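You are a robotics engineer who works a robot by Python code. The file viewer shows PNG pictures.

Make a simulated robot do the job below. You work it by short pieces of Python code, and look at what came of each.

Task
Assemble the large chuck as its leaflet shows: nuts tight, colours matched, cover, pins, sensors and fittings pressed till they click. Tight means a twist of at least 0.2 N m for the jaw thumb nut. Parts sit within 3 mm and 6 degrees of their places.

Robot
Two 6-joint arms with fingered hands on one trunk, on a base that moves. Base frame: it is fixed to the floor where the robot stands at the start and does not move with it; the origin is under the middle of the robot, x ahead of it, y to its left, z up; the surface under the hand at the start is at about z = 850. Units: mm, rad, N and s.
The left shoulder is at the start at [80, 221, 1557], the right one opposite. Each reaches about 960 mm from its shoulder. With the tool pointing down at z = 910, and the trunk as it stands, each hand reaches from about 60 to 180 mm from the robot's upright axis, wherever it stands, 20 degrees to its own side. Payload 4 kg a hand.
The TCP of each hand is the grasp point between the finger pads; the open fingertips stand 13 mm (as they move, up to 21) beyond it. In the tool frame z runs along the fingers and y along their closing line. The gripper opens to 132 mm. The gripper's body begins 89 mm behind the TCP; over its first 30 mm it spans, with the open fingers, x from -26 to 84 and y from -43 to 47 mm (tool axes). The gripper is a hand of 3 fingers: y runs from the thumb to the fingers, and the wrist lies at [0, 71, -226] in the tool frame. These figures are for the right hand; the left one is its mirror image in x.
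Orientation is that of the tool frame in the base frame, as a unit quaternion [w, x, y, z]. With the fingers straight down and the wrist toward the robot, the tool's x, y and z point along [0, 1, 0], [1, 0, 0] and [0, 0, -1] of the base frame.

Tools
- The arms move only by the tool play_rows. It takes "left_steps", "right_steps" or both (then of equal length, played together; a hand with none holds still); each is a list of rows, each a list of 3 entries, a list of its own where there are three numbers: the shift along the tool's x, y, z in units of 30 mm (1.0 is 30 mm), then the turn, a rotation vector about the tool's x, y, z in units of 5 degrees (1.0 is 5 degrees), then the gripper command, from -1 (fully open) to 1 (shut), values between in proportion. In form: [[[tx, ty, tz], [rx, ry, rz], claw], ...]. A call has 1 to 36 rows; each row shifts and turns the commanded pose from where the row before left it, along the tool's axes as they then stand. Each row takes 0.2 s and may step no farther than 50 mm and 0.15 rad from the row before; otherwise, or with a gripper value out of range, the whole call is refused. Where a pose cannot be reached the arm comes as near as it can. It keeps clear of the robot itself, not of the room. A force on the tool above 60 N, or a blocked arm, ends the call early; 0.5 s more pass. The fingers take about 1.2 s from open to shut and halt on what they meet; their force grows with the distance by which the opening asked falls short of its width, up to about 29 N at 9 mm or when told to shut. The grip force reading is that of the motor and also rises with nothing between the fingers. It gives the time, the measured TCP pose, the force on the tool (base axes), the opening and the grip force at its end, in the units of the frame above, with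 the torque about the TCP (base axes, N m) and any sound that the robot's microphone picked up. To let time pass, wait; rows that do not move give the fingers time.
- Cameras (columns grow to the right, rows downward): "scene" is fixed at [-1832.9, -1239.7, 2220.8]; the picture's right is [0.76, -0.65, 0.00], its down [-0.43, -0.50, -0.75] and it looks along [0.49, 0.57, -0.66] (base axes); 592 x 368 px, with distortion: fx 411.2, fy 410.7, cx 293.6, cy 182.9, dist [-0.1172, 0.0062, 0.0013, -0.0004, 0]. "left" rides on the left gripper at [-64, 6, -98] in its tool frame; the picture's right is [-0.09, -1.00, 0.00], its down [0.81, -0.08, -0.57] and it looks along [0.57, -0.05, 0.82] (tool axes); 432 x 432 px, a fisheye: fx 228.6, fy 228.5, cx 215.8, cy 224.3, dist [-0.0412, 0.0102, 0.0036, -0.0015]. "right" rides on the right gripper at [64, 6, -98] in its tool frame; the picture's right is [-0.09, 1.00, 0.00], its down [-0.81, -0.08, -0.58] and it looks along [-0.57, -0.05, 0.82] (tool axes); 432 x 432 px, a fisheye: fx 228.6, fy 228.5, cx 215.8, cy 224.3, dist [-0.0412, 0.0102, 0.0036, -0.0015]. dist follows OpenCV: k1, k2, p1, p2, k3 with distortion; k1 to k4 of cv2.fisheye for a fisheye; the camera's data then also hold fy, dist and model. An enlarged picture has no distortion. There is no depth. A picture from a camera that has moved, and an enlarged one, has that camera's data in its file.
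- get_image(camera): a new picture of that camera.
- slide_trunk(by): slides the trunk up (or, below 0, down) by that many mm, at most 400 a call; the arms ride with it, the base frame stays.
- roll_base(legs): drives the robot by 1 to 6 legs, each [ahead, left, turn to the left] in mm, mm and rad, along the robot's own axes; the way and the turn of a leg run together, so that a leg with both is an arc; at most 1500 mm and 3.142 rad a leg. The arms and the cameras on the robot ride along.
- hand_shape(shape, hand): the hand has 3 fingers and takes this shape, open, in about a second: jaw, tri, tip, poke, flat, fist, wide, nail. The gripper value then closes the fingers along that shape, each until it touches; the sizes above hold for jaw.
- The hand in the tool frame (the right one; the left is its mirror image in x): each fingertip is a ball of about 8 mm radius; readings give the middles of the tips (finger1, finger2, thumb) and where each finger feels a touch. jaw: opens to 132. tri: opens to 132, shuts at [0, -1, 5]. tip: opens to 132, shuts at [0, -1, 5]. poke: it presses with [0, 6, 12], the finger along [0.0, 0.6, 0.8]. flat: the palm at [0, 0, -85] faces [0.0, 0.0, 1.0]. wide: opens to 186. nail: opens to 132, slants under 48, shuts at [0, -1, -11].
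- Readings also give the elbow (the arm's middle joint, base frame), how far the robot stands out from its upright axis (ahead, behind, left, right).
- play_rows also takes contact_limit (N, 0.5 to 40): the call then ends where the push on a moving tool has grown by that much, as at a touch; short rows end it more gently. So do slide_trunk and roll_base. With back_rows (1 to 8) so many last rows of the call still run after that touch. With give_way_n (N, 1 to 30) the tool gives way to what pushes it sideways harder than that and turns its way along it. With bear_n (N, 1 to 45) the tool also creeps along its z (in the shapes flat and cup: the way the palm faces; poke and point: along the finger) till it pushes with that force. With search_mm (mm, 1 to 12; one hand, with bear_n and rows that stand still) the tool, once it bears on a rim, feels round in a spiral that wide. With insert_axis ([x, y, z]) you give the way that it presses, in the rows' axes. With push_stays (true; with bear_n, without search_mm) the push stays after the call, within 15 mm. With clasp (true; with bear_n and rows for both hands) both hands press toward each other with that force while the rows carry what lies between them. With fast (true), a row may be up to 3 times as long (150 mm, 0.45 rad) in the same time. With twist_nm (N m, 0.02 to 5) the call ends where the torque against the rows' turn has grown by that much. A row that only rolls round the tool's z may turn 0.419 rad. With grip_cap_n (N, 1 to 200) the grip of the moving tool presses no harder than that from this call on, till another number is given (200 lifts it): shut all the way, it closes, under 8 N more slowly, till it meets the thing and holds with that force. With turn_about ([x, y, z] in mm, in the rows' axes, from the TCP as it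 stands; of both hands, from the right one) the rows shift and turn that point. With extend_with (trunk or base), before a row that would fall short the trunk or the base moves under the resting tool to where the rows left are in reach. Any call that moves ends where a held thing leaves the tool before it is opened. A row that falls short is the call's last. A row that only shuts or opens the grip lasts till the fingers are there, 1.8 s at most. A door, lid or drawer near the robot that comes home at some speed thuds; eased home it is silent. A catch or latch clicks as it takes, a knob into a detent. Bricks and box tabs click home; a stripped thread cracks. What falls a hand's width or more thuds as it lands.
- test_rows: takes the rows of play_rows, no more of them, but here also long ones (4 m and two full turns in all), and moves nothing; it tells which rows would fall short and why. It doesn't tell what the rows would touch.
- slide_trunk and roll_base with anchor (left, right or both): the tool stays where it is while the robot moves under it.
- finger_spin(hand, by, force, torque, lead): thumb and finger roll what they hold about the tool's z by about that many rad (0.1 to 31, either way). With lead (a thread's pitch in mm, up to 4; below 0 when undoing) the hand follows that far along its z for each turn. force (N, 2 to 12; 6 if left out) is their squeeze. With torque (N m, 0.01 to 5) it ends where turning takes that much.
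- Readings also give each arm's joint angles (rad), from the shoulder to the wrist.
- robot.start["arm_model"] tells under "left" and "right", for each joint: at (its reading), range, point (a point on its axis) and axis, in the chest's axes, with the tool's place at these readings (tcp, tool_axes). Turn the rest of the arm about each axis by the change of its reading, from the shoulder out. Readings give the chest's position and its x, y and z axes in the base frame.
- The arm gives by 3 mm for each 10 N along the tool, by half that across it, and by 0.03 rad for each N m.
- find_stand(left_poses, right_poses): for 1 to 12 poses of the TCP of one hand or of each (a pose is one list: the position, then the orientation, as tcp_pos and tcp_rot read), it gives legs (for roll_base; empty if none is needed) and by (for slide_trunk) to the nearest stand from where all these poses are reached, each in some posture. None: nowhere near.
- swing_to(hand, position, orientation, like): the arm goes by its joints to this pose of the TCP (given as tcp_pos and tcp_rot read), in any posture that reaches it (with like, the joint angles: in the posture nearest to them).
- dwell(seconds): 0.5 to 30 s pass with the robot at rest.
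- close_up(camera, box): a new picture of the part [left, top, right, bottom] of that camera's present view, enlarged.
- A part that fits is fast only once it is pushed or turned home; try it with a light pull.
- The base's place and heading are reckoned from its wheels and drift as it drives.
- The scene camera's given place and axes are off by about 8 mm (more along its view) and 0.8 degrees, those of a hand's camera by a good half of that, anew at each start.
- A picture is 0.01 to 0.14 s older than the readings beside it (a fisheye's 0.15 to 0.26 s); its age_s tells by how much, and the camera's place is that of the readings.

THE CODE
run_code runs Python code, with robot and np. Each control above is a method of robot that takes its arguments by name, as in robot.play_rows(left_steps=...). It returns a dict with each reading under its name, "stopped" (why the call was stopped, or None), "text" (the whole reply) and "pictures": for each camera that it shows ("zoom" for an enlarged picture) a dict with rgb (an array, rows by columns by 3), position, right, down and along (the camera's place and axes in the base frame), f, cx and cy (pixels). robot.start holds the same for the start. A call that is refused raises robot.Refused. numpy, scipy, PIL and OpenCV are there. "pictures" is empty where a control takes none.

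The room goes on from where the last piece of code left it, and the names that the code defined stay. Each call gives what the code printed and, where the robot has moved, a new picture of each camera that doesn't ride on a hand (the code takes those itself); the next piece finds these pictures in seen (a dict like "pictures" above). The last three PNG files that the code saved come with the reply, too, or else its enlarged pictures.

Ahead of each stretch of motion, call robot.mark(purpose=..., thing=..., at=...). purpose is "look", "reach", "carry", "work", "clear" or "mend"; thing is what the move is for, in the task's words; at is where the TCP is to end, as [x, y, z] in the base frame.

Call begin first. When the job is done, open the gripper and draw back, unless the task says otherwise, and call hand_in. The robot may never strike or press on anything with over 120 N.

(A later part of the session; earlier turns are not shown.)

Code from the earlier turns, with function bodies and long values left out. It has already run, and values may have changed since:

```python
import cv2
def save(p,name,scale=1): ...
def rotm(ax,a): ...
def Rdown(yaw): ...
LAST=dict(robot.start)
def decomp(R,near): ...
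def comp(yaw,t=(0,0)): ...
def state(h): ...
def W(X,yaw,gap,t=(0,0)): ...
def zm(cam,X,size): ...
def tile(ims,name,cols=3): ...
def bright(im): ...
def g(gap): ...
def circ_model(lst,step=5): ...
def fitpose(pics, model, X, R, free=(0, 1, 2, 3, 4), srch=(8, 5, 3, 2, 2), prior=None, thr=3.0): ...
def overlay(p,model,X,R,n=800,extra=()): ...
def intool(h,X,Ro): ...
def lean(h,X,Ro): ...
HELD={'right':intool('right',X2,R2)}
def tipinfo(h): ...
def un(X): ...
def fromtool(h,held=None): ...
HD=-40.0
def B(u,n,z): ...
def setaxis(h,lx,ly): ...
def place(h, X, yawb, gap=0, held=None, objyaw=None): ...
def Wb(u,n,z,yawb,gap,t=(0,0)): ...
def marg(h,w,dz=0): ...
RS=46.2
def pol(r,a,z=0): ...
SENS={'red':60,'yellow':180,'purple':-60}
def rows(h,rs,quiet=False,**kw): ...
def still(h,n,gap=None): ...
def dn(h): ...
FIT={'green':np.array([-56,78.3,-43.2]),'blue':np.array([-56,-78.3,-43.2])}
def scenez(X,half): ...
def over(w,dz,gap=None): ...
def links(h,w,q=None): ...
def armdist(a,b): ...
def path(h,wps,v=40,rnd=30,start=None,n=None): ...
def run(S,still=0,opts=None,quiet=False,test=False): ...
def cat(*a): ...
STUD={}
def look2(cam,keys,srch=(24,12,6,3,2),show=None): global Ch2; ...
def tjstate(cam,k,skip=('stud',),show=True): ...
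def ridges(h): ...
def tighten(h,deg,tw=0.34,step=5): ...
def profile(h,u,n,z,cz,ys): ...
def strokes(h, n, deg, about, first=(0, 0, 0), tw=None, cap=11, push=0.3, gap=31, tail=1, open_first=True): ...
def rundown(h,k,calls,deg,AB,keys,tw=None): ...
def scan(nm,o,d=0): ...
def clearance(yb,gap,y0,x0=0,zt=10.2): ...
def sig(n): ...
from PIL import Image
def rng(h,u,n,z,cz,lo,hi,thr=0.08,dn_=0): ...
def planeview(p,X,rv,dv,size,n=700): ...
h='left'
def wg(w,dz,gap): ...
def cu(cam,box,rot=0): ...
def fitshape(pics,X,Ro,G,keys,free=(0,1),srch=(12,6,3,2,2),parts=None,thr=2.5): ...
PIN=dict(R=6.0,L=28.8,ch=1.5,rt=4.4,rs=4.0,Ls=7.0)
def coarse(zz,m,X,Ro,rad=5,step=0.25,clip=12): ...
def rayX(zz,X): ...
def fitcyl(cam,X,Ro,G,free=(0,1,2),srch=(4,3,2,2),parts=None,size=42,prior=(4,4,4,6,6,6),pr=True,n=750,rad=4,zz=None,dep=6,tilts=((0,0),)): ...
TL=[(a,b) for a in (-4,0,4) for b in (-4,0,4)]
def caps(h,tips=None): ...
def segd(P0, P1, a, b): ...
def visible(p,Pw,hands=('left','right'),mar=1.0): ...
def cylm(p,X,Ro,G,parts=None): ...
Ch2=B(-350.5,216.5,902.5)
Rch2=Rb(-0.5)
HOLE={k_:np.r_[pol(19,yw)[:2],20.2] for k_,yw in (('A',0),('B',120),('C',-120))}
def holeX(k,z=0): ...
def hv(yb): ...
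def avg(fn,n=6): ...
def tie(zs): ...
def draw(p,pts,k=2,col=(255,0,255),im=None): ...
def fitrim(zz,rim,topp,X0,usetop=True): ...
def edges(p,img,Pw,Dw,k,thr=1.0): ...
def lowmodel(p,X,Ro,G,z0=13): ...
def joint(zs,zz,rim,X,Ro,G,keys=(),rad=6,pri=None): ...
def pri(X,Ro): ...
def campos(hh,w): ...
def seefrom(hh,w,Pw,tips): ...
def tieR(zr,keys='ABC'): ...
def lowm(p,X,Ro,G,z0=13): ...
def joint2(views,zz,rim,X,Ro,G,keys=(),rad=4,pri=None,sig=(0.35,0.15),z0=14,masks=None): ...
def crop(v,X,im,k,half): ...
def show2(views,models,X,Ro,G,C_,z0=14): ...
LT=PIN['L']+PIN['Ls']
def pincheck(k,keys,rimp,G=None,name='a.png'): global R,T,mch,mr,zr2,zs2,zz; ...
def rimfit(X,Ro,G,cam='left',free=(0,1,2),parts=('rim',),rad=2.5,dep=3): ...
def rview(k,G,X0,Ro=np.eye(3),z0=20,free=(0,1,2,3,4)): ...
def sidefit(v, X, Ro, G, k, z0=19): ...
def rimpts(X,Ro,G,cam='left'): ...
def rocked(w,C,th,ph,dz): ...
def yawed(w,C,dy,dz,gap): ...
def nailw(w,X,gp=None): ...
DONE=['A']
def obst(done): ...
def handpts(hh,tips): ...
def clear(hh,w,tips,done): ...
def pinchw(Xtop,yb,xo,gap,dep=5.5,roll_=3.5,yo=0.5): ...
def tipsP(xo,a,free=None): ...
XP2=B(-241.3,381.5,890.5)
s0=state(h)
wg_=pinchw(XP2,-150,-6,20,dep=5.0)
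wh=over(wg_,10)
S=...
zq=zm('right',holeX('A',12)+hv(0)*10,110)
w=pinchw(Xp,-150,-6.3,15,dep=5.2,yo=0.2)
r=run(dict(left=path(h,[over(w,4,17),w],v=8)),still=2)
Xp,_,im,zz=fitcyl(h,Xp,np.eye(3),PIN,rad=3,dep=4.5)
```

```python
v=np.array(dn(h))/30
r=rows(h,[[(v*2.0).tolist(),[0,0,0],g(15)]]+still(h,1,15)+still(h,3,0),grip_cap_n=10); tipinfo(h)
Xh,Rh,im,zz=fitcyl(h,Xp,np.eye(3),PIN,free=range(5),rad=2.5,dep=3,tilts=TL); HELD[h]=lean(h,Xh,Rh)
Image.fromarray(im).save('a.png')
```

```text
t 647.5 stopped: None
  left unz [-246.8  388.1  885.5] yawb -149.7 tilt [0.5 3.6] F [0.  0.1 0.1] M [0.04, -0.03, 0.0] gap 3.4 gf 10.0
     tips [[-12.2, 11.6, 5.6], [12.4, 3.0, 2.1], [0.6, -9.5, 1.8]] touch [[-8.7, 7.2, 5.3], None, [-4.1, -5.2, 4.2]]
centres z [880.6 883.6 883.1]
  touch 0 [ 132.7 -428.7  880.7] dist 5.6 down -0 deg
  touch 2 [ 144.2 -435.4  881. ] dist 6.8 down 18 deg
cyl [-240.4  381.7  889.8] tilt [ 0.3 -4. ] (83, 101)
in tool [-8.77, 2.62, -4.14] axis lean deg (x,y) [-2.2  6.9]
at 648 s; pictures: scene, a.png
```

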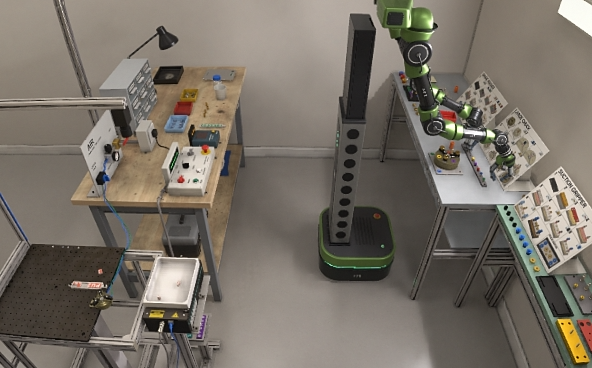

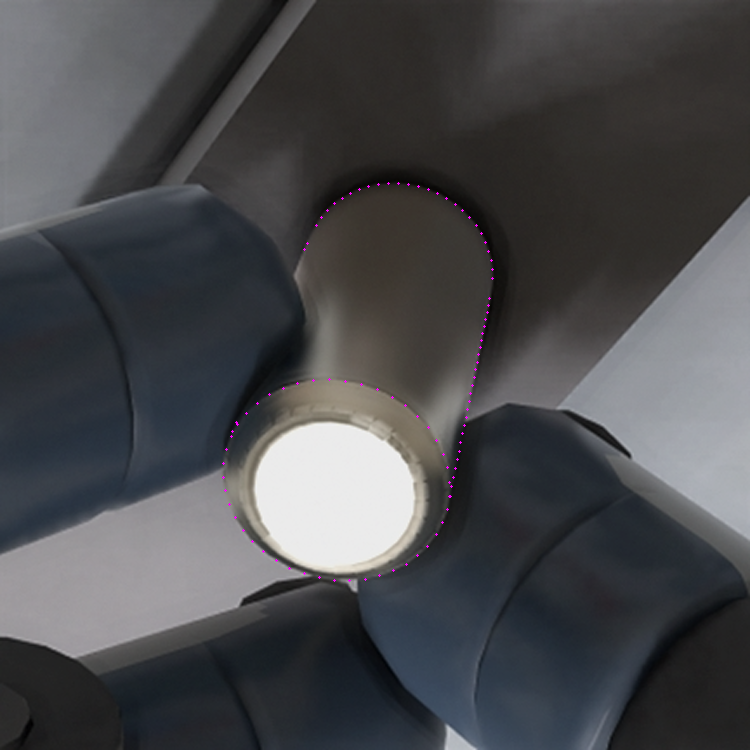

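```python
k='B'
for yb in (-150,-145,-140,-135,-130):
    w_=place(h,holeX(k,28.8),yb); tp=np.array(LAST[h+'_fingertips']); to=tp.copy(); to[:2,1]=15.5; to[2,1]=-15; to[:,2]=[4.8,4.8,3.8]
    print(yb,clear(h,w_,tp,DONE),clear(h,w_,to,DONE),w_[4:6])
robot.mark(purpose='carry',thing='steel pin',at=[float(x) for x in holeX(k,25)])
s0=state(h); s0[6]=0
up=np.array([s0,over(s0,2),over(s0,6),over(s0,12),over(s0,24)])
w1=place(h,holeX(k,LT+7),-140)
wps=[place(h,B(-255,350,962),-148),place(h,B(-312,240,984),-142),over(w1,12),w1]
S=cat(up,path(h,wps,start=up[-1],v=30,rnd=14))
print([clear(h,w_,tp,DONE) for w_ in S[-6:]])
run(dict(left=S,right=np.array([state('right')]*len(S))),still=3,test=True)
r=run(dict(left=S),still=3); tipinfo(h)
look2(h,['yellow','green','red'])
Xh,Rh=fromtool(h)
Xh,Rh,im,zz=fitcyl(h,Xh,Rh,PIN,free=range(5),rad=2,dep=1.5,tilts=TL); HELD[h]=lean(h,Xh,Rh); print('tip off hole',un(Xh-Rh[:,2]*LT-holeX(k)))
zq=zm('right',holeX(k,12),90)
tile([im,cv2.resize(bright(zq['rgb']),(750,750),interpolation=cv2.INTER_CUBIC)],'a.png',2)
```

```text
-150 (3.6, 'pinA') (3.9, 'pinA') [3.4 6.4]
-145 (5.3, 'pinA') (5.6, 'pinA') [2.8 6.7]
-140 (4.2, 'pinA') (7.1, 'pinA') [2.2 6.9]
-135 (2.7, 'pinA') (7.8, 'jawB') [1.6 7.1]
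-130 (1.4, 'pinA') (7.8, 'jawB') [1.  7.2]
[(57.4, 'nutA'), (40.7, 'nutA'), (30.2, 'nutA'), (15.5, 'pinA'), (9.8, 'pinA'), (6.3, 'pinA')]
16 every row is in reach
left fingertips at the last pose, as now bent (base frame): [[-67.0, -387.0, 958.0], [-56.0, -411.0, 960.0], [-46.0, -399.0, 958.0]]
right fingertips at the last pose, as now bent (base frame): [[-64.0, -695.0, 928.0], [-42.0, -684.0, 928.0], [-36.0, -723.0, 929.0]]
arm distance [270, 270, 269, 268, 267, 262, 253, 242, 228, 213, 199, 183, 164, 160, 160, 160, 160]
left [0.8, 0.81, 0.83, 0.87, 0.93, 0.92, 0.79, 0.7, 0.63, 0.57, 0.5, 0.44, 0.41, 0.43, 0.43, 0.43, 0.43]
right [0.37, 0.37, 0.37, 0.37, 0.37, 0.37, 0.37, 0.37, 0.37, 0.37, 0.37, 0.37, 0.37, 0.37, 0.37, 0.37, 0.37]
t 650.8 stopped: None
  left unz [-340.3  213.4  960.3] yawb -140.0 tilt [2.5 7. ] F [-0.1 -0.3 -0.3] M [0.0, 0.02, 0.0] gap 1.3 gf 9.9
     tips [[-12.7, 11.2, 6.0], [12.4, 3.0, 2.1], [0.1, -8.4, 3.3]] touch [[-8.6, 5.6, 4.8], None, [-4.1, -4.0, 4.6]]
     miss left [ 1.1 -2.3 -0.5] [0.  0.2 0.1]
centres z [956.3 958.1 956. ]
  touch 0 [ -61.4 -389.1  956.6] dist 7.0 down -3 deg
  touch 2 [ -51.9 -393.6  955.5] dist 6.2 down 5 deg
chuck [-350.7  218.9  901.3] (70, 405)
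cyl [-334.8  206.3  964.2] tilt [-0.3  1. ] (38, 100)
in tool [-8.97, 2.33, -3.16] axis lean deg (x,y) [-1.6  6.5]
tip off hole [ 0.5 -2.6  6.6]
at 651 s; pictures: scene, a.png
```

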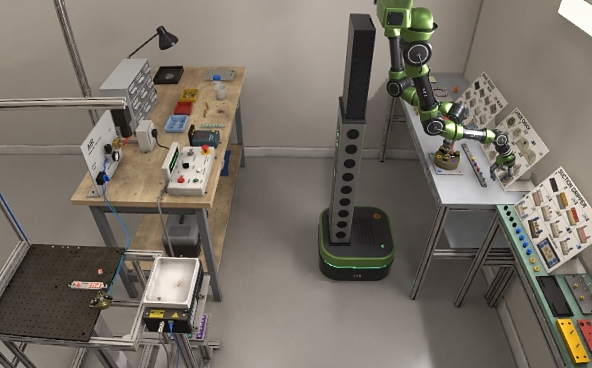

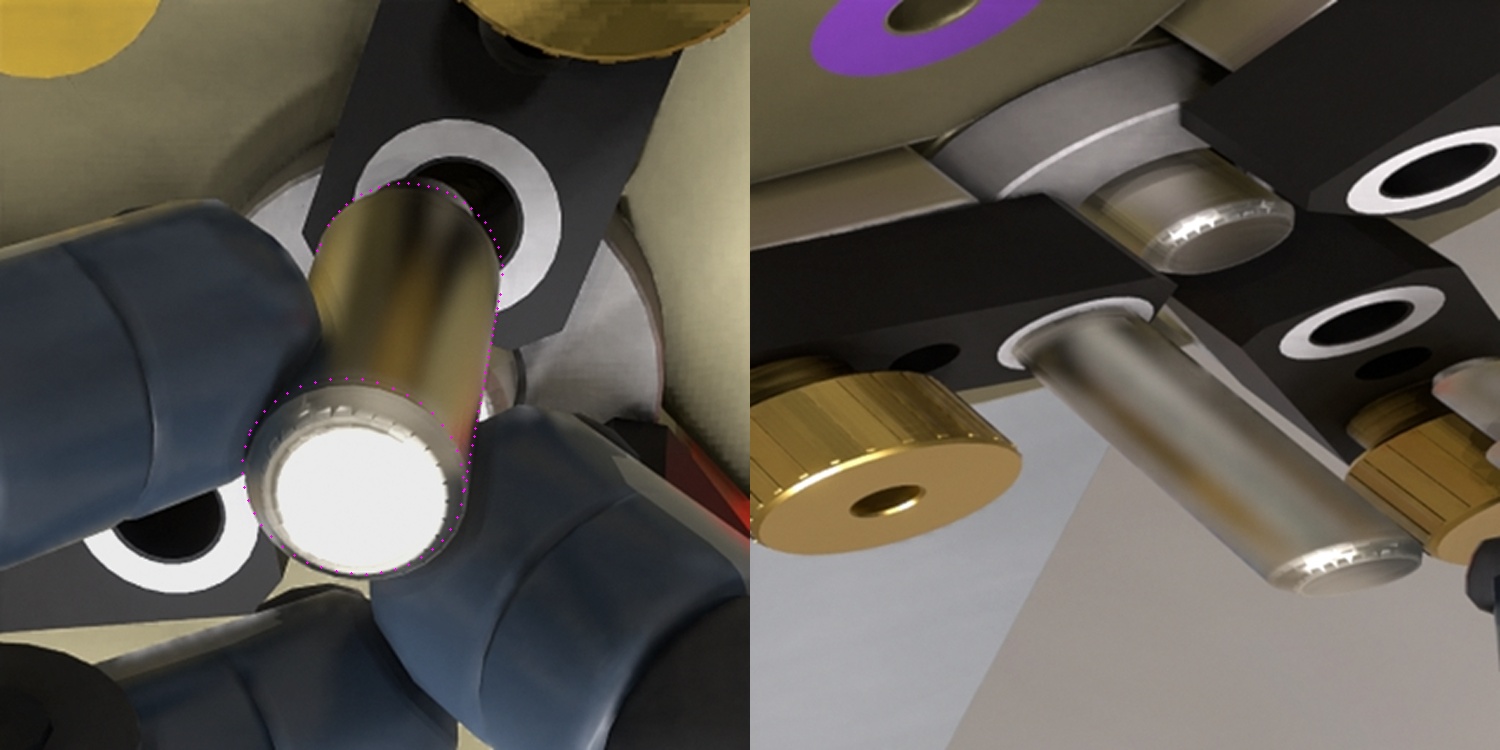

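```python
TL1=[(a,b) for a in (-2,0,2) for b in (-2,0,2)]
def ringfit(cam,X,rr,size=30,occl=None):
    zz=zm(cam,X,size); m=circ_model([(rr,0)],5); ok=visible(zz,X+m[0])
    if occl is not None:
        Xo,Ro_,G=occl; ok&=segd(np.tile(zz['position'],(len(m[0]),1)),X+m[0],Xo,Xo-Ro_[:,2]*(G['L']-2))>G['R']+0.8
    m=(m[0][ok],m[1][ok]); C,s=coarse(zz,m,X,np.eye(3),rad=2.5,step=0.1,clip=30); o=np.array(zz['position']); C=o+(C-o)*(X[2]-o[2])/(C[2]-o[2])
    C,_,n_=fitpose(zz,m,C,np.eye(3),free=(0,1),srch=(3,2,2)); return C,n_
def heldfit(G,k=None,Xhole=None,rr=7.43,parts=('rim','side','bot','stem'),first=True):
    Xh,Rh=fromtool(h); zz=zm(h,Xh-Rh[:,2]*G['L']*0.55,44)
    if first: Xh,Rh,im,_=fitcyl(h,Xh,Rh,G,free=range(5),rad=2,dep=3,tilts=TL,zz=zz,pr=False,parts=parts)
    Xh,Rh,im,_=fitcyl(h,Xh,Rh,G,free=range(5),rad=0.8,dep=3,tilts=TL1,zz=zz,parts=parts); HELD[h]=lean(h,Xh,Rh)
    if Xhole is not None:
        C,n_=ringfit(h,Xhole,rr,size=max(30,rr*3.2),occl=(Xh,Rh,G)); print('ring vs model',un(C-Xhole),n_,'tip off hole',un(Xh-Rh[:,2]*(G['L']+G['Ls'])-C))
        im=overlay(zz,cylm(zz,Xh,Rh,G,parts),Xh,Rh,750,extra=[C+circ_model([(rr,0)],6)[0]]); return Xh,Rh,C,im
    return Xh,Rh,None,im
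Xh,Rh,C,im=heldfit(PIN,Xhole=holeX(k),first=False)
zs_=avg(lambda:scenez(holeX(k,20)+B(0,10,0),9),3); zs2,mch=tie(zs_)
tile([im]+show2([zs2],[mch],Xh,Rh,PIN,holeX(k,10)),'a.png',2)
```

```text
cyl [-334.8  206.6  964.3] tilt [0.1 1.7] (88, 115)
in tool [-8.71, 2.11, -3.39] axis lean deg (x,y) [-1.4  5.7]
ring vs model [0.1 0.  0. ] (38, 45) tip off hole [ 0.  -2.7  6.8]
at 651 s; pictures: a.png
```

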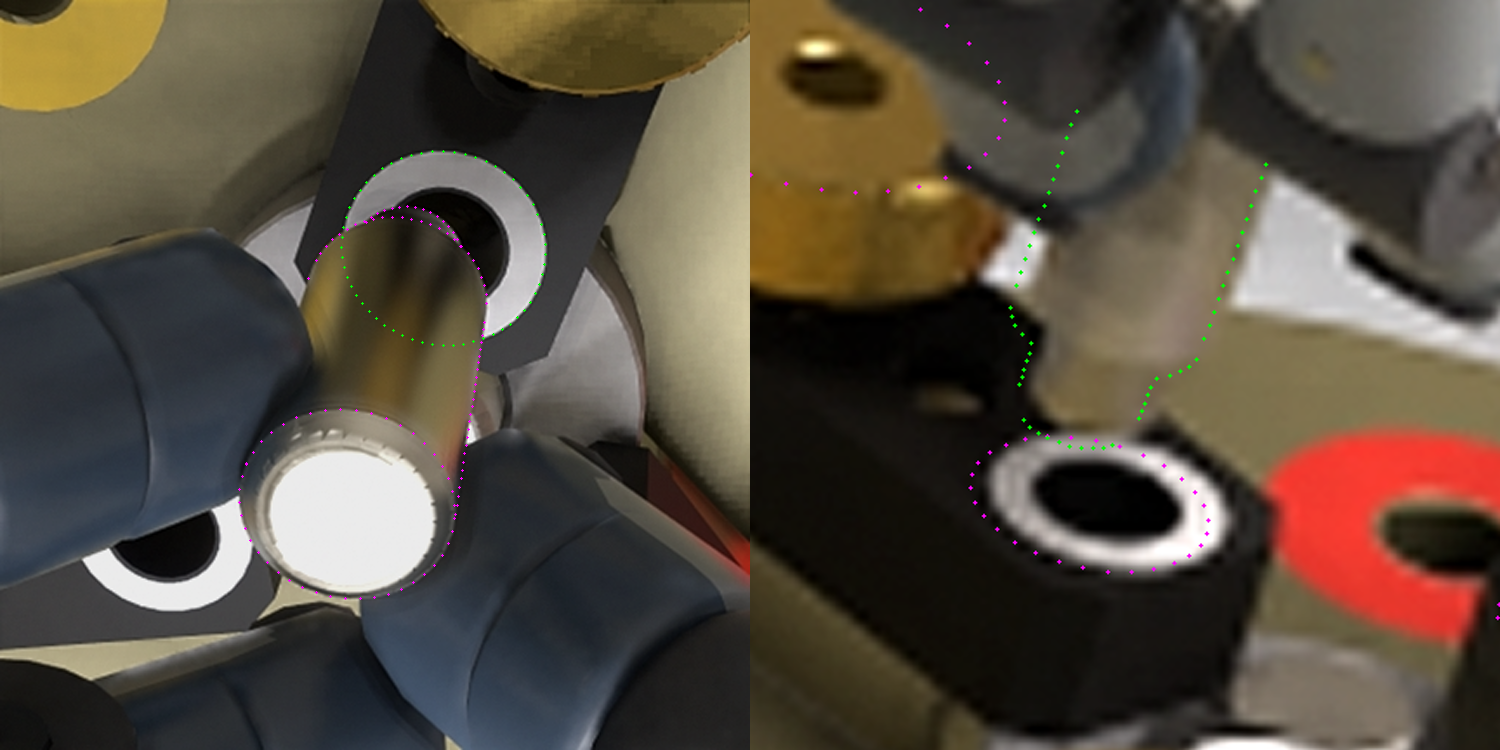

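```python
w=place(h,C+[0,0,LT+1.8],-140)
r=run(dict(left=path(h,[over(w,2.5),w],n=3)),still=2)
look2(h,['yellow','green','red'])
Xh,Rh,C,im=heldfit(PIN,Xhole=holeX(k),first=False)
Image.fromarray(im).save('a.png')
```

```text
t 651.9 stopped: None
  left unz [-341.8  216.4  957.9] yawb -140.0 tilt [1.3 5.5] F [ 0.   0.3 -0.6] M [-0.01, 0.0, 0.01] gap 1.3 gf 9.6
     tips [[-12.7, 11.2, 6.0], [12.4, 3.0, 2.1], [0.1, -8.4, 3.3]] touch [[-9.2, 5.7, 5.1], None, [-4.4, -4.2, 3.8]]
     miss left [-1.4  1.2  2.3] [-0.  -0.1 -0.2]
chuck [-351.3  220.2  902.2] (66, 405)
cyl [-336.3  209.5  961.7] tilt [-0.  -0.2] (79, 115)
in tool [-8.71, 2.1, -3.41] axis lean deg (x,y) [-1.4  5.7]
ring vs model [ 0.1 -0.1  0. ] (35, 46) tip off hole [-0.7  0.2  3.2]
at 652 s; pictures: scene, a.png
```

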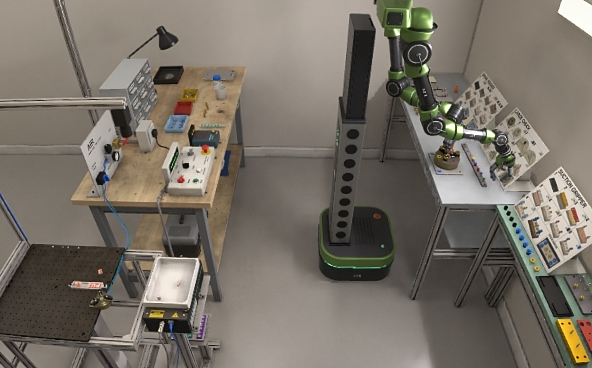

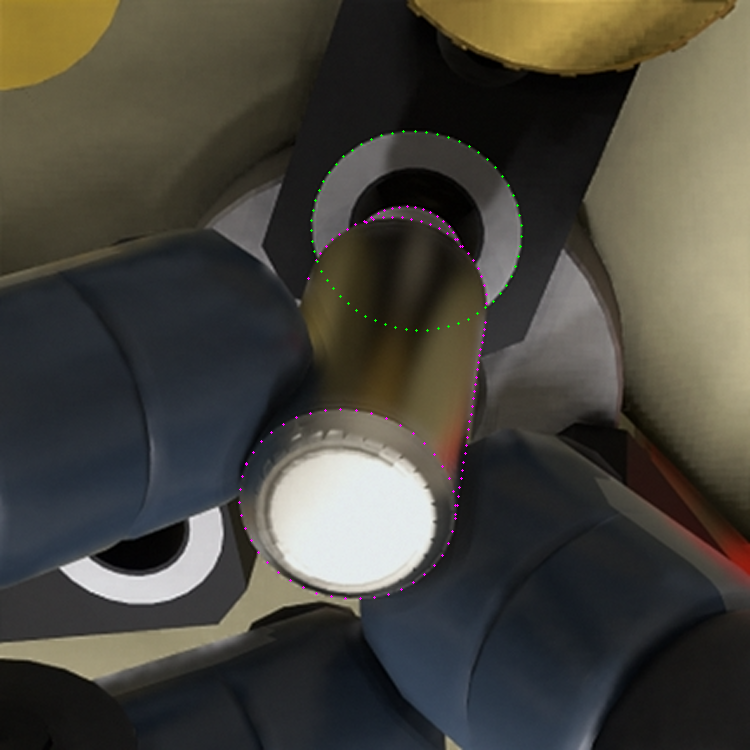

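```python
def seatin(G,C,Xh,Rh,depth=5.0,cl=3):
    s0=state(h); s0[6]=0; d=Xh-Rh[:,2]*(G['L']+G['Ls'])-C
    w=s0.copy(); w[:2]-=d[:2]; w[2]-=min(0.8,max(0,d[2]-1.5)); tot=d[2]+depth-(s0[2]-w[2]); n=int(np.ceil(tot/1.8))
    r=run(dict(left=np.array([s0,w]+[over(w,-tot*(i+1)/n) for i in range(n)])) if h=='left' else dict(right=np.array([s0,w]+[over(w,-tot*(i+1)/n) for i in range(n)])),still=2,opts=dict(contact_limit=cl))
    print(r.get('heard'),'down %.1f of %.1f to the mouth'%(s0[2]-state(h)[2],d[2])); return r
r=seatin(PIN,C,Xh,Rh)
look2(h,['yellow','green','red'])
Xh,Rh,C,im=heldfit(PIN,Xhole=holeX(k),first=False,parts=('rim','side','bot'))
Image.fromarray(im).save('a.png')
```

```text
t 653.8 stopped: stopped in row 7 (left hand): the force on the tool changed by as much as was asked; the commanded pose now lies on the row's line, as far along as the tool got
  left unz [-341.4  216.6  950.7] yawb -140.0 tilt [1.4 5.6] F [ 0.2 -0.3  0. ] M [-0.02, 0.03, -0.01] gap 3.2 gf 9.7
     tips [[-12.0, 11.0, 5.3], [12.3, 1.0, 2.1], [-0.3, -9.9, 2.3]] touch [[-9.5, 5.8, 4.4], None, [-4.0, -5.0, 4.0]]
     miss left [-0.3  0.4  0.9] [-0.   0.1  0.1]
None down 7.3 of 3.2 to the mouth
chuck [-351.2  220.2  900.9] (70, 405)
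cyl [-335.3  210.3  955.1] tilt [0.6 0.9] (67, 100)
in tool [-8.78, 1.31, -4.16] axis lean deg (x,y) [-1.3  4.6]
ring vs model [0.1 0.1 0. ] (31, 39) tip off hole [-0.3  0.2 -2.1]
at 654 s; pictures: scene, a.png
```

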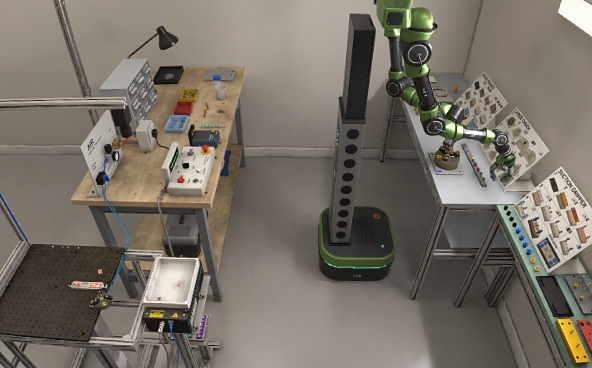

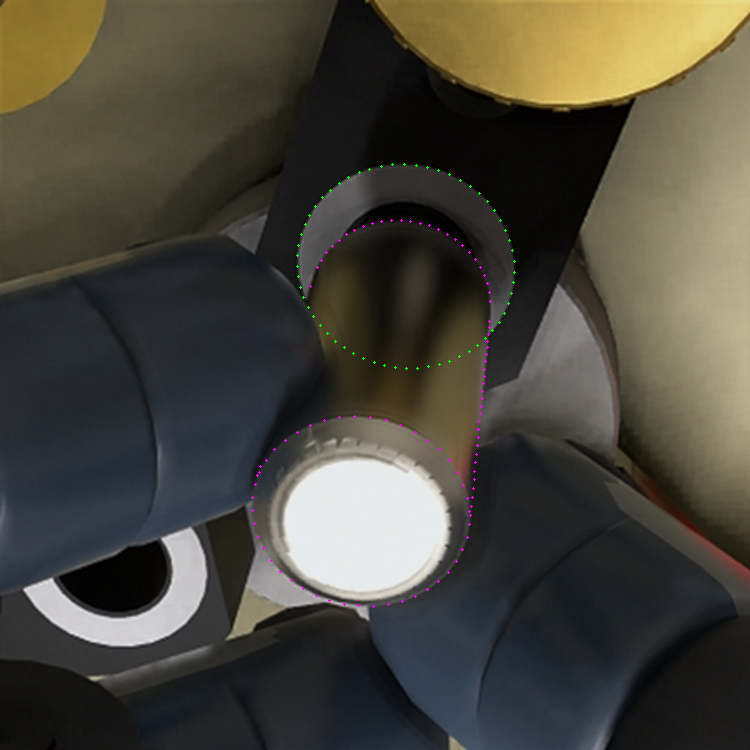

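```python
robot.mark(purpose='work',thing='steel pin',at=[float(x) for x in holeX(k,25)])
r=rows(h,still(h,3,0),grip_cap_n=24); tipinfo(h)
Xh,Rh,C,im=heldfit(PIN,Xhole=holeX(k),first=False,parts=('rim','side','bot'))
Image.fromarray(im).save('a.png')
```

```text
t 654.5 stopped: None
  left unz [-341.4  216.5  950.5] yawb -140.0 tilt [1.4 5.6] F [ 0.4 -0.6 -0.5] M [0.01, 0.03, 0.01] gap 3.0 gf 24.3
     tips [[-12.0, 11.0, 5.3], [12.3, -1.7, 2.1], [0.3, -8.5, 3.1]] touch [[-9.6, 6.1, 4.7], None, [-2.7, -4.2, 2.9]]
centres z [946.6 947.9 946.6]
  touch 0 [ -60.1 -391.   946.6] dist 5.5 down -1 deg
  touch 2 [ -49.7 -397.9  947.3] dist 5.2 down -8 deg
cyl [-335.6  209.6  955.3] tilt [-0.1 -0.2] (76, 100)
in tool [-8.94, 2.02, -4.38] axis lean deg (x,y) [-1.5  5.8]
ring vs model [0.3 0.  0. ] (31, 40) tip off hole [-0.3  0.2 -2. ]
at 655 s; pictures: scene, a.png
```

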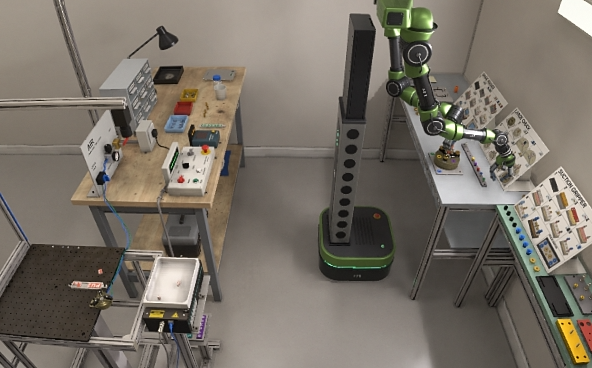

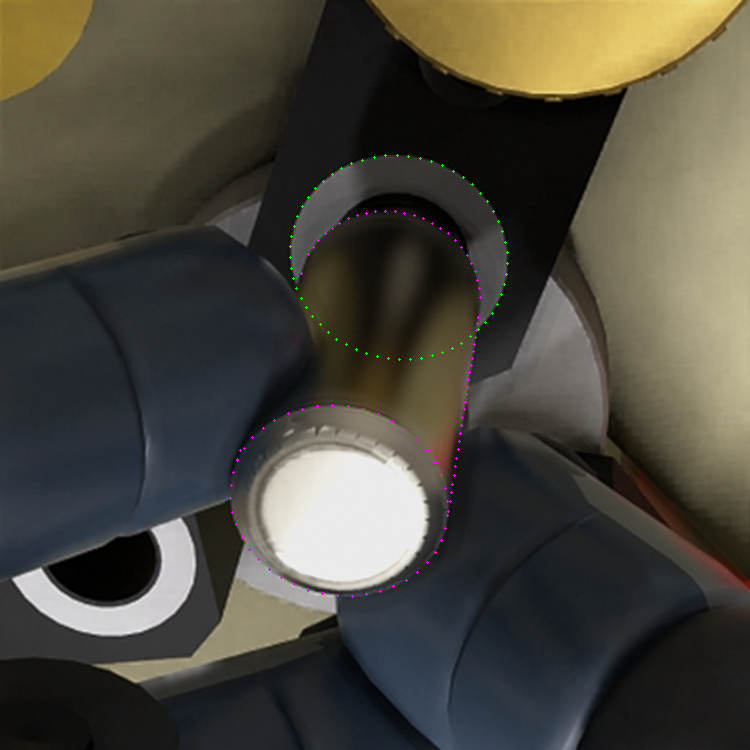

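```python
s0=state(h); s0[6]=0
print(clear(h,over(s0,-5.3),np.array(LAST[h+'_fingertips']),DONE),clear(h,over(s0,-9),np.array(LAST[h+'_fingertips']),DONE))
def push(tot,cl=15,step=1.6):
    s0=state(h); s0[6]=0; n=int(np.ceil(tot/step))
    r=run({h:np.array([s0]+[over(s0,-tot*(i+1)/n) for i in range(n)])},still=2,opts=dict(contact_limit=cl)); print('heard',r.get('heard'),'down %.1f'%(s0[2]-state(h)[2])); tipinfo(h); return r
r=push(11)
look2(h,['yellow','green','red'])
Xh,Rh,C,im=heldfit(PIN,Xhole=holeX(k),first=True,parts=('rim','side','bot'))
zq=zm('right',holeX(k,2),70)
tile([im,cv2.resize(bright(zq['rgb']),(750,750),interpolation=cv2.INTER_CUBIC)],'a.png',2)
```

```text
(0.5, 'pinA') (0.5, 'pinA')
t 656.6 stopped: None
  > heard: snap
  left unz [-341.   217.4  945.6] yawb -140.0 tilt [1.4 5.5] F [-0.9 -1.3  7.6] M [0.07, 0.02, 0.0] gap 3.3 gf 23.3
     tips [[-12.0, 11.0, 5.3], [12.3, -1.7, 2.1], [0.0, -8.2, 2.5]] touch [[-10.1, 5.7, 3.9], None, [-2.1, -3.9, 1.7]]
     miss left [0.4 0.9 6.1] [ 0.  -0.  -0.1]
heard snap down 4.9
centres z [941.7 943.  942.3]
  touch 0 [ -58.7 -390.8  942.5] dist 5.8 down -8 deg
  touch 2 [ -49.  -398.8  943.6] dist 4.9 down -15 deg
chuck [-350.4  219.9  903.3] (65, 405)
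cyl [-335.5  210.5  951.8] tilt [-1.2  1.1] (81, 100)
in tool [-8.77, 2.32, -5.81] axis lean deg (x,y) [0.2 5.4]
ring vs model [0.3 0.3 0. ] (28, 34) tip off hole [-0.3  0.3 -7.8]
at 657 s; pictures: scene, a.png
```

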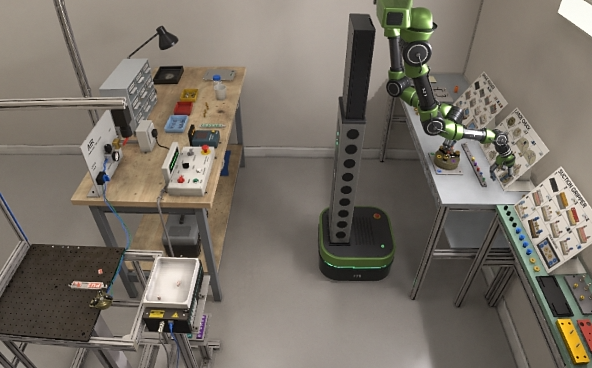

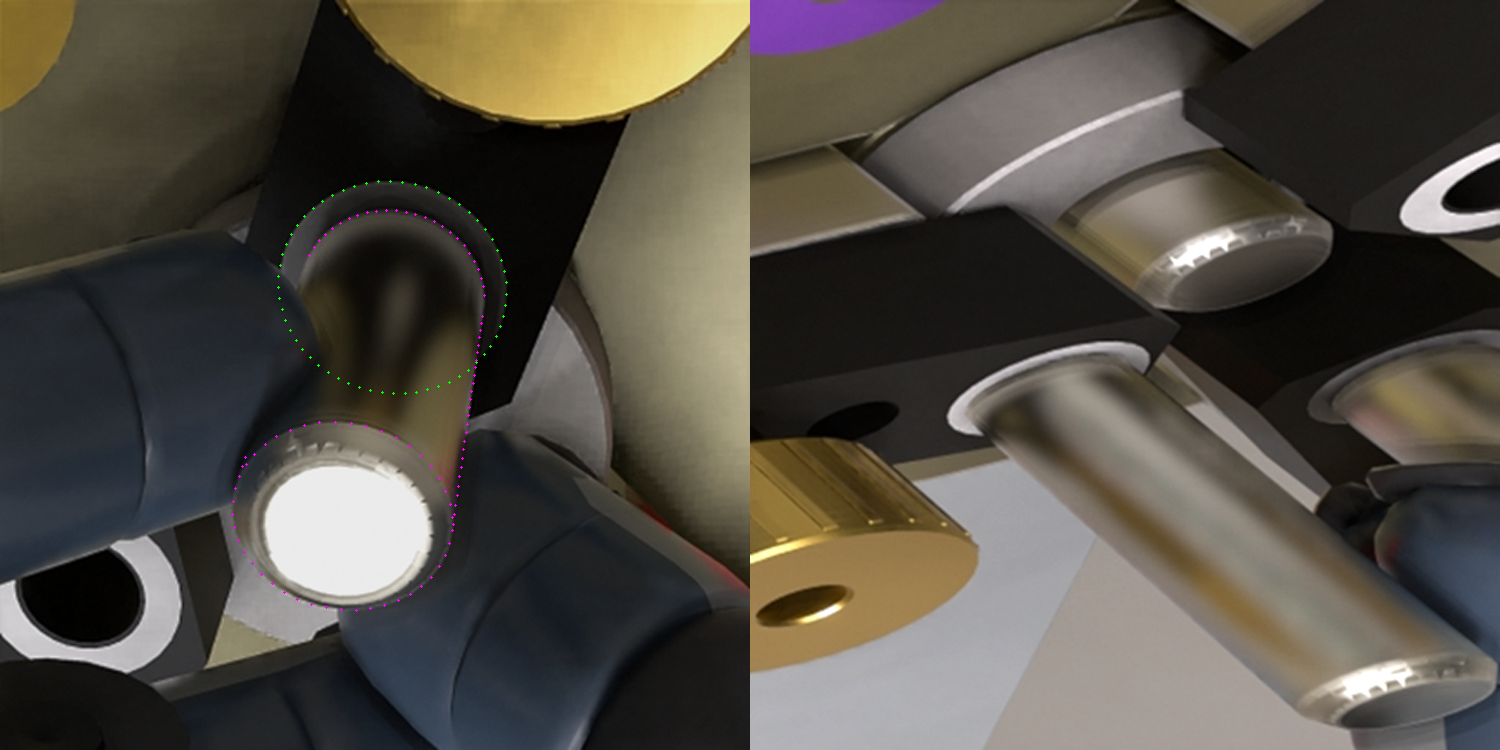

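```python
DONE=['A','B']; HELDP=(np.array([-8.7,2.1,-3.4]),HELD[h][1]); HELD[h]=HELDP; setaxis(h,-1.4,5.7); HELDP=HELD[h]
tpC=np.array([[-12,11,5.3],[12.3,-1.7,2.1],[0,-8.3,2.5]]); tpO=np.array([[-12,14.5,4.8],[12,14.5,4.8],[0,-14.5,3.8]])
for dz in (0,2):
  for yb in range(-175,-144,5):
    w_=over(place(h,holeX('C',28.8),yb,held=HELDP),dz-1.5)
    print(dz,yb,clear(h,w_,tpC,DONE),clear(h,w_,tpO,DONE),'arms',round(armdist(links('left',w_),links('right',state('right')))))
print('release B',[clear(h,state(h),tpC*(1-s)+tpO*s,['A']) for s in (0,0.3,0.6,1)])
```

```text
0 -175 (2.1, 'nutC') (-4.4, 'nutC') arms 149
0 -170 (4.2, 'nutC') (-4.4, 'nutC') arms 145
0 -165 (5.9, 'nutC') (-4.3, 'nutC') arms 141
0 -160 (5.1, 'nutC') (-4.0, 'nutC') arms 138
0 -155 (3.5, 'pinA') (-3.9, 'nutC') arms 135
0 -150 (1.6, 'pinA') (-3.7, 'nutC') arms 132
0 -145 (-0.0, 'pinA') (-3.6, 'pinA') arms 130
2 -175 (3.2, 'nutC') (-2.4, 'nutC') arms 149
2 -170 (4.9, 'nutC') (-2.4, 'nutC') arms 145
2 -165 (6.5, 'nutC') (-2.4, 'nutC') arms 141
2 -160 (5.4, 'nutC') (-2.3, 'nutC') arms 138
2 -155 (4.4, 'nutC') (-1.9, 'nutC') arms 135
2 -150 (2.7, 'pinA') (-1.9, 'nutC') arms 132
2 -145 (1.2, 'pinA') (-1.9, 'pinA') arms 129
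release B [(-0.7, 'pinA'), (3.6, 'pinA'), (5.4, 'pinA'), (5.6, 'pinA')]
at 657 s; pictures: none, as the robot has not moved
```

```python
tpO=np.array([[-12,13.3,4.8],[12,13.3,4.8],[0,-13.8,3.8]])
for yb in range(-205,-99,7):
    w_=over(place(h,holeX('C',28.8),yb,held=HELDP),0); w2=over(w_,1); w2[:3]-=comp(w_[3],w_[4:6])[:,0]*2.5
    print(yb,clear(h,w_,tpC,DONE),clear(h,w_,tpO,DONE),clear(h,w2,tpO,DONE),'arms',round(armdist(links('left',w_),links('right',state('right')))))
```

```text
-205 (-1.9, 'nutC') (-3.1, 'nutC') (-2.0, 'nutC') arms 168
-198 (-1.9, 'nutC') (-3.1, 'nutC') (-2.0, 'nutC') arms 165
-191 (-1.5, 'nutC') (-3.1, 'nutC') (-2.0, 'nutC') arms 161
-184 (0.2, 'nutC') (-3.1, 'nutC') (-2.0, 'nutC') arms 156
-177 (2.2, 'nutC') (-3.1, 'nutC') (-2.0, 'nutC') arms 150
-170 (4.7, 'nutC') (-3.1, 'nutC') (-2.0, 'nutC') arms 145
-163 (6.0, 'nutC') (-2.7, 'nutC') (-2.0, 'nutC') arms 140
-156 (4.4, 'nutC') (-2.6, 'nutC') (-1.6, 'nutC') arms 135
-149 (2.1, 'pinA') (-2.2, 'nutC') (-1.5, 'nutC') arms 131
-142 (0.1, 'pinA') (-2.8, 'pinA') (-2.9, 'pinA') arms 128
-135 (-1.3, 'pinA') (-4.4, 'pinA') (-4.0, 'pinA') arms 125
-128 (-1.9, 'pinA') (-5.3, 'pinA') (-4.1, 'pinA') arms 123
-121 (-1.9, 'pinA') (-5.1, 'pinA') (-3.1, 'pinA') arms 121
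-114 (-1.3, 'pinA') (-3.7, 'pinA') (-1.2, 'pinA') arms 120
-107 (0.0, 'pinA') (-1.4, 'pinA') (-0.2, 'nutC') arms 120
-100 (0.2, 'nutC') (-1.2, 'nutC') (-0.8, 'nutC') arms 121
at 657 s; pictures: none, as the robot has not moved
```

```python
def mkheld(pad,lx,ly,dep):
    zt=np.array([np.sin(np.radians(lx)),np.sin(np.radians(ly)),0]); zt[2]=-np.sqrt(1-zt@zt); x=np.array([1.,0,0]); x-=zt*(zt@x); x/=np.linalg.norm(x)
    return np.array(pad,float)+zt*dep,np.stack([x,np.cross(zt,x),zt],1)
for t_ in (0,6,9,12):
    hd=mkheld((-8.5,1.3,4.3),-1.4+0.85*t_,5.7+0.53*t_,7.5)
    for yb in (-170,-162,-155):
        w_=place(h,holeX('C',28.8),yb,held=hd)
        print(t_,yb,clear(h,w_,tpC,DONE),clear(h,w_,tpO,DONE),'marg',marg(h,w_)[0],'arms',round(armdist(links('left',w_),links('right',state('right')))))
```

```text
0 -170 (4.8, 'nutC') (-2.8, 'nutC') marg 0.73 arms 145
0 -162 (5.8, 'nutC') (-2.4, 'nutC') marg 0.66 arms 139
0 -155 (4.3, 'pinA') (-2.3, 'nutC') marg 0.6 arms 135
6 -170 (5.9, 'nutC') (-0.5, 'nutC') marg 0.77 arms 168
6 -162 (5.2, 'pinA') (-0.5, 'nutC') marg 0.71 arms 163
6 -155 (2.6, 'pinA') (-0.0, 'pinA') marg 0.65 arms 159
9 -170 (6.5, 'nutC') (0.6, 'nutC') marg 0.8 arms 180
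9 -162 (4.3, 'pinA') (0.6, 'nutC') marg 0.74 arms 176
9 -155 (1.7, 'pinA') (-0.9, 'pinA') marg 0.69 arms 172
12 -170 (6.6, 'nutC') (1.7, 'nutC') marg 0.82 arms 191
12 -162 (3.3, 'pinA') (1.4, 'pinA') marg 0.77 arms 188
12 -155 (0.8, 'pinA') (-1.8, 'pinA') marg 0.72 arms 184
at 657 s; pictures: none, as the robot has not moved
```

```python
XP1=B(-196.3,382.5,890)
robot.mark(purpose='clear',thing='steel pin',at=[float(x) for x in holeX('B',50)])
s0=state(h); s0[6]=0
PRE=mkheld((-6.6,0.3,4.3),7.8,9.2,6.0)
wg_=place(h,XP1,-163,20,held=PRE); wh=over(wg_,12)
S0=np.array([s0,over(s0,0,11),over(s0,1.5,14),over(s0,5,14),over(s0,14,14),over(s0,26,14)])
mid=Wb(-290,280,982,-150,18,(s0[4:6]+wg_[4:6])/2)
S=cat(S0,path(h,[mid,over(wg_,55),wh],start=S0[-1],v=34))
print([clear(h,w_,tpO,DONE) for w_ in S[4:11]])
run(dict(left=S,right=np.array([state('right')]*len(S))),still=3,test=True)
r=run(dict(left=S[:7])) if False else None
robot.mark(purpose='reach',thing='steel pin',at=[float(x) for x in XP1])
r=run(dict(left=S),still=3); print(r.get('heard'))
Xp,_,im,zz=fitcyl(h,XP1,np.eye(3),PIN,rad=5); Xp,_,im,zz=fitcyl(h,Xp,np.eye(3),PIN,rad=1,dep=3); print('in tool',intool(h,Xp,np.eye(3))[0])
save(scenez(holeX('A',15),10),'b.png',2); Image.fromarray(im).save('a.png')
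```

```text
[(-1.0, 'pinB'), (7.0, 'pinB'), (7.8, 'pinB'), (17.9, 'pinA'), (38.8, 'nutA'), (56.5, 'nutA'), (76.9, 'body')]
17 every row is in reach
left fingertips at the last pose, as now bent (base frame): [[159.0, -386.0, 891.0], [163.0, -413.0, 896.0], [173.0, -404.0, 893.0]]
right fingertips at the last pose, as now bent (base frame): [[-64.0, -695.0, 928.0], [-42.0, -684.0, 928.0], [-36.0, -723.0, 929.0]]
arm distance [159, 159, 159, 159, 160, 161, 178, 210, 241, 269, 296, 323, 350, 360, 361, 361, 361, 361]
left [0.48, 0.48, 0.48, 0.47, 0.45, 0.42, 0.47, 0.55, 0.64, 0.73, 0.74, 0.63, 0.52, 0.49, 0.51, 0.51, 0.51, 0.51]
right [0.37, 0.37, 0.37, 0.37, 0.37, 0.37, 0.37, 0.37, 0.37, 0.37, 0.37, 0.37, 0.37, 0.37, 0.37, 0.37, 0.37, 0.37]
t 661.6 stopped: None
  left unz [-200.5  383.9  895.4] yawb -162.9 tilt [-3.6 11.7] F [-0.2 -0.1 -0.3] M [0.0, -0.02, 0.02] gap 19.4 gf 0.0
     miss left [ 1.2 -1.4 -5.7] [0.1 0.  0.1]
None
cyl [-196.   384.7  887.9] tilt [0. 0.] (60, 123)
cyl [-195.1  384.6  889.1] tilt [0. 0.] (78, 123)
in tool [-5.7 -3.2  5.1]
at 662 s; pictures: scene, b.png, a.png
```

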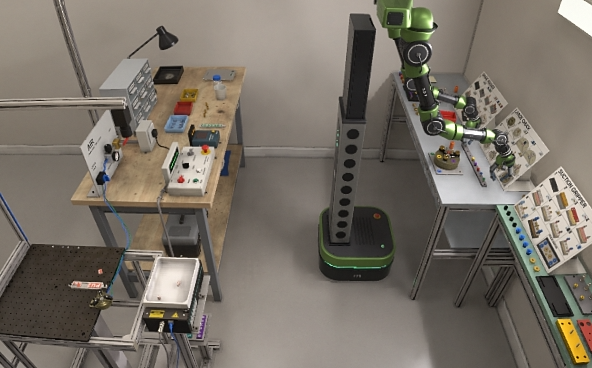

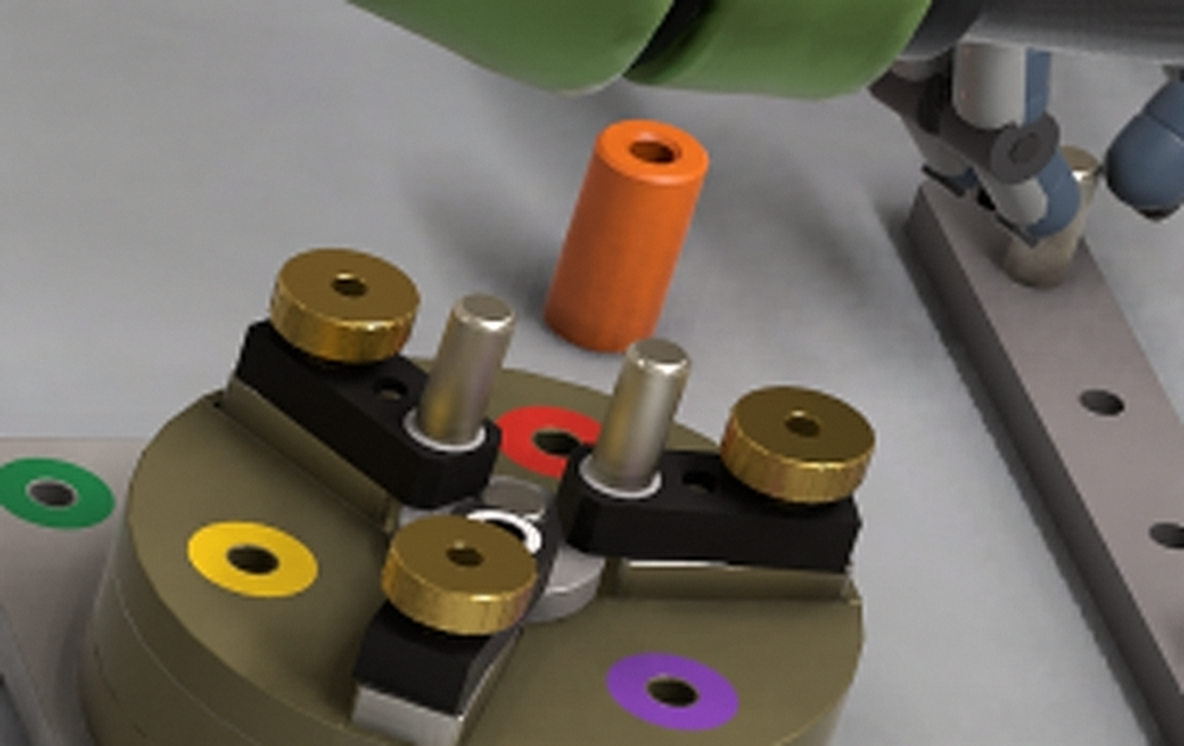

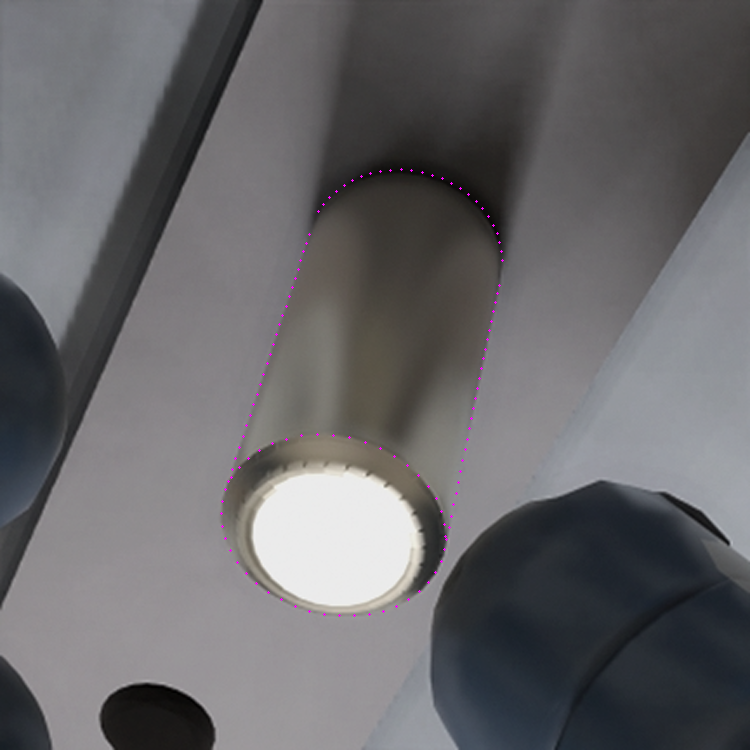

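```python
w=place(h,Xp,-163,15,held=PRE)
r=run(dict(left=path(h,[over(w,3,17),w],v=8)),still=2)
Xp,_,im,zz=fitcyl(h,Xp,np.eye(3),PIN,rad=3,dep=4.5); Xp,_,im,zz=fitcyl(h,Xp,np.eye(3),PIN,rad=1,dep=3); print('top in tool',intool(h,Xp,np.eye(3))[0],'wanted',PRE[0],LAST[h+'_fingertips'])
Image.fromarray(im).save('a.png')
```

```text
t 662.9 stopped: None
  left unz [-201.4  388.1  888. ] yawb -162.9 tilt [-3.7 11.7] F [-0.   0.1 -0.1] M [-0.02, -0.02, 0.03] gap 15.1 gf 0.1
     miss left [-0.9  0.7 -0.1] [ 0.1 -0.1  0.1]
cyl [-196.2  384.2  890.1] tilt [0. 0.] (74, 123)
cyl [-197.5  384.3  888.6] tilt [0. 0.] (59, 123)
top in tool [-4.8  2.6 -0.8] wanted [-5.8  1.3 -1.6] [[-11.0, 16.1, 5.2], [12.2, 15.1, 4.9], [-0.1, -17.3, 4.0]]
at 663 s; pictures: scene, a.png
```

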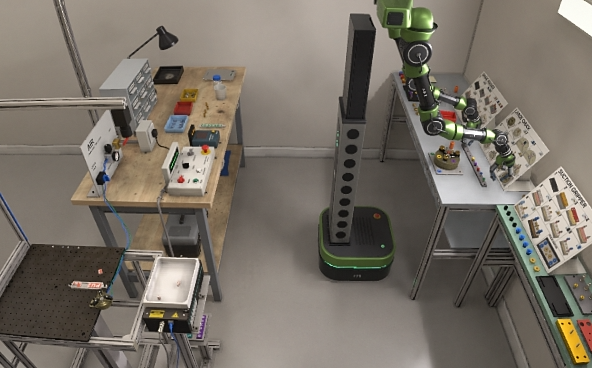

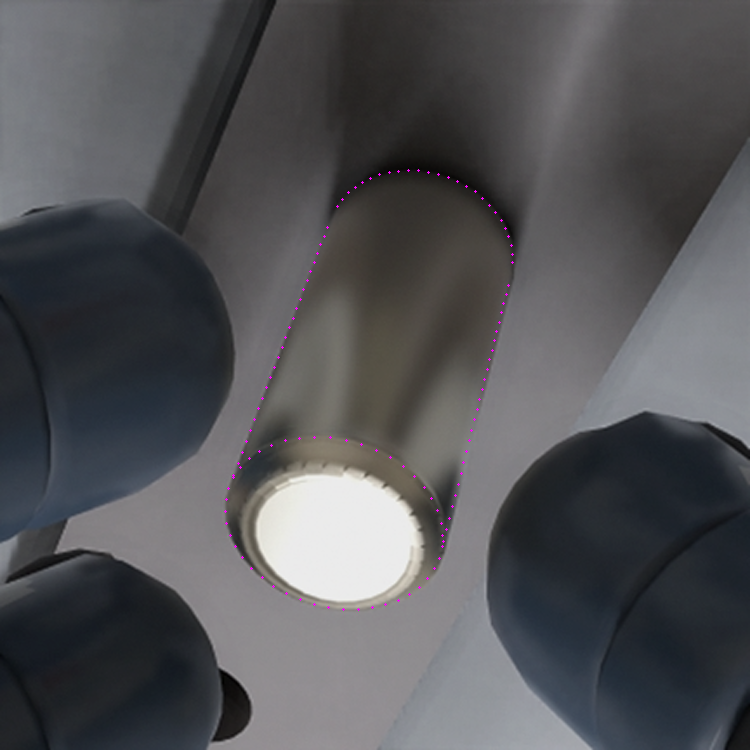

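```python
r=rows(h,[[[0,1.1/30,0],[0,0,0],g(15)]]+still(h,3,0),grip_cap_n=10); tipinfo(h)
HELD[h]=(np.array([-6.5,2.5,-2.2]),PRE[1])
Xh,Rh,_,im=heldfit(PIN,parts=('rim','side','bot'))
Image.fromarray(im).save('a.png')
```

```text
t 664.4 stopped: None
  left unz [-201.4  387.   888.7] yawb -162.9 tilt [-3.7 11.7] F [0.1 0.1 0.6] M [0.03, 0.03, -0.02] gap 1.9 gf 10.3
     tips [[-11.8, 13.0, 6.4], [12.4, 3.1, 2.7], [-0.6, -8.3, 2.8]] touch [[-9.3, 8.6, 5.1], None, [-3.8, -2.6, 4.4]]
centres z [882.9 888.2 884.5]
  touch 0 [ 161.7 -391.5  883.8] dist 5.2 down -10 deg
  touch 2 [ 169.9 -400.9  883.4] dist 6.7 down 9 deg
cyl [-197.   380.4  890.9] tilt [-0.9 -6.2] (69, 105)
in tool [-5.89, 5.41, -2.23] axis lean deg (x,y) [ 6.9 15.3]
at 664 s; pictures: scene, a.png
```

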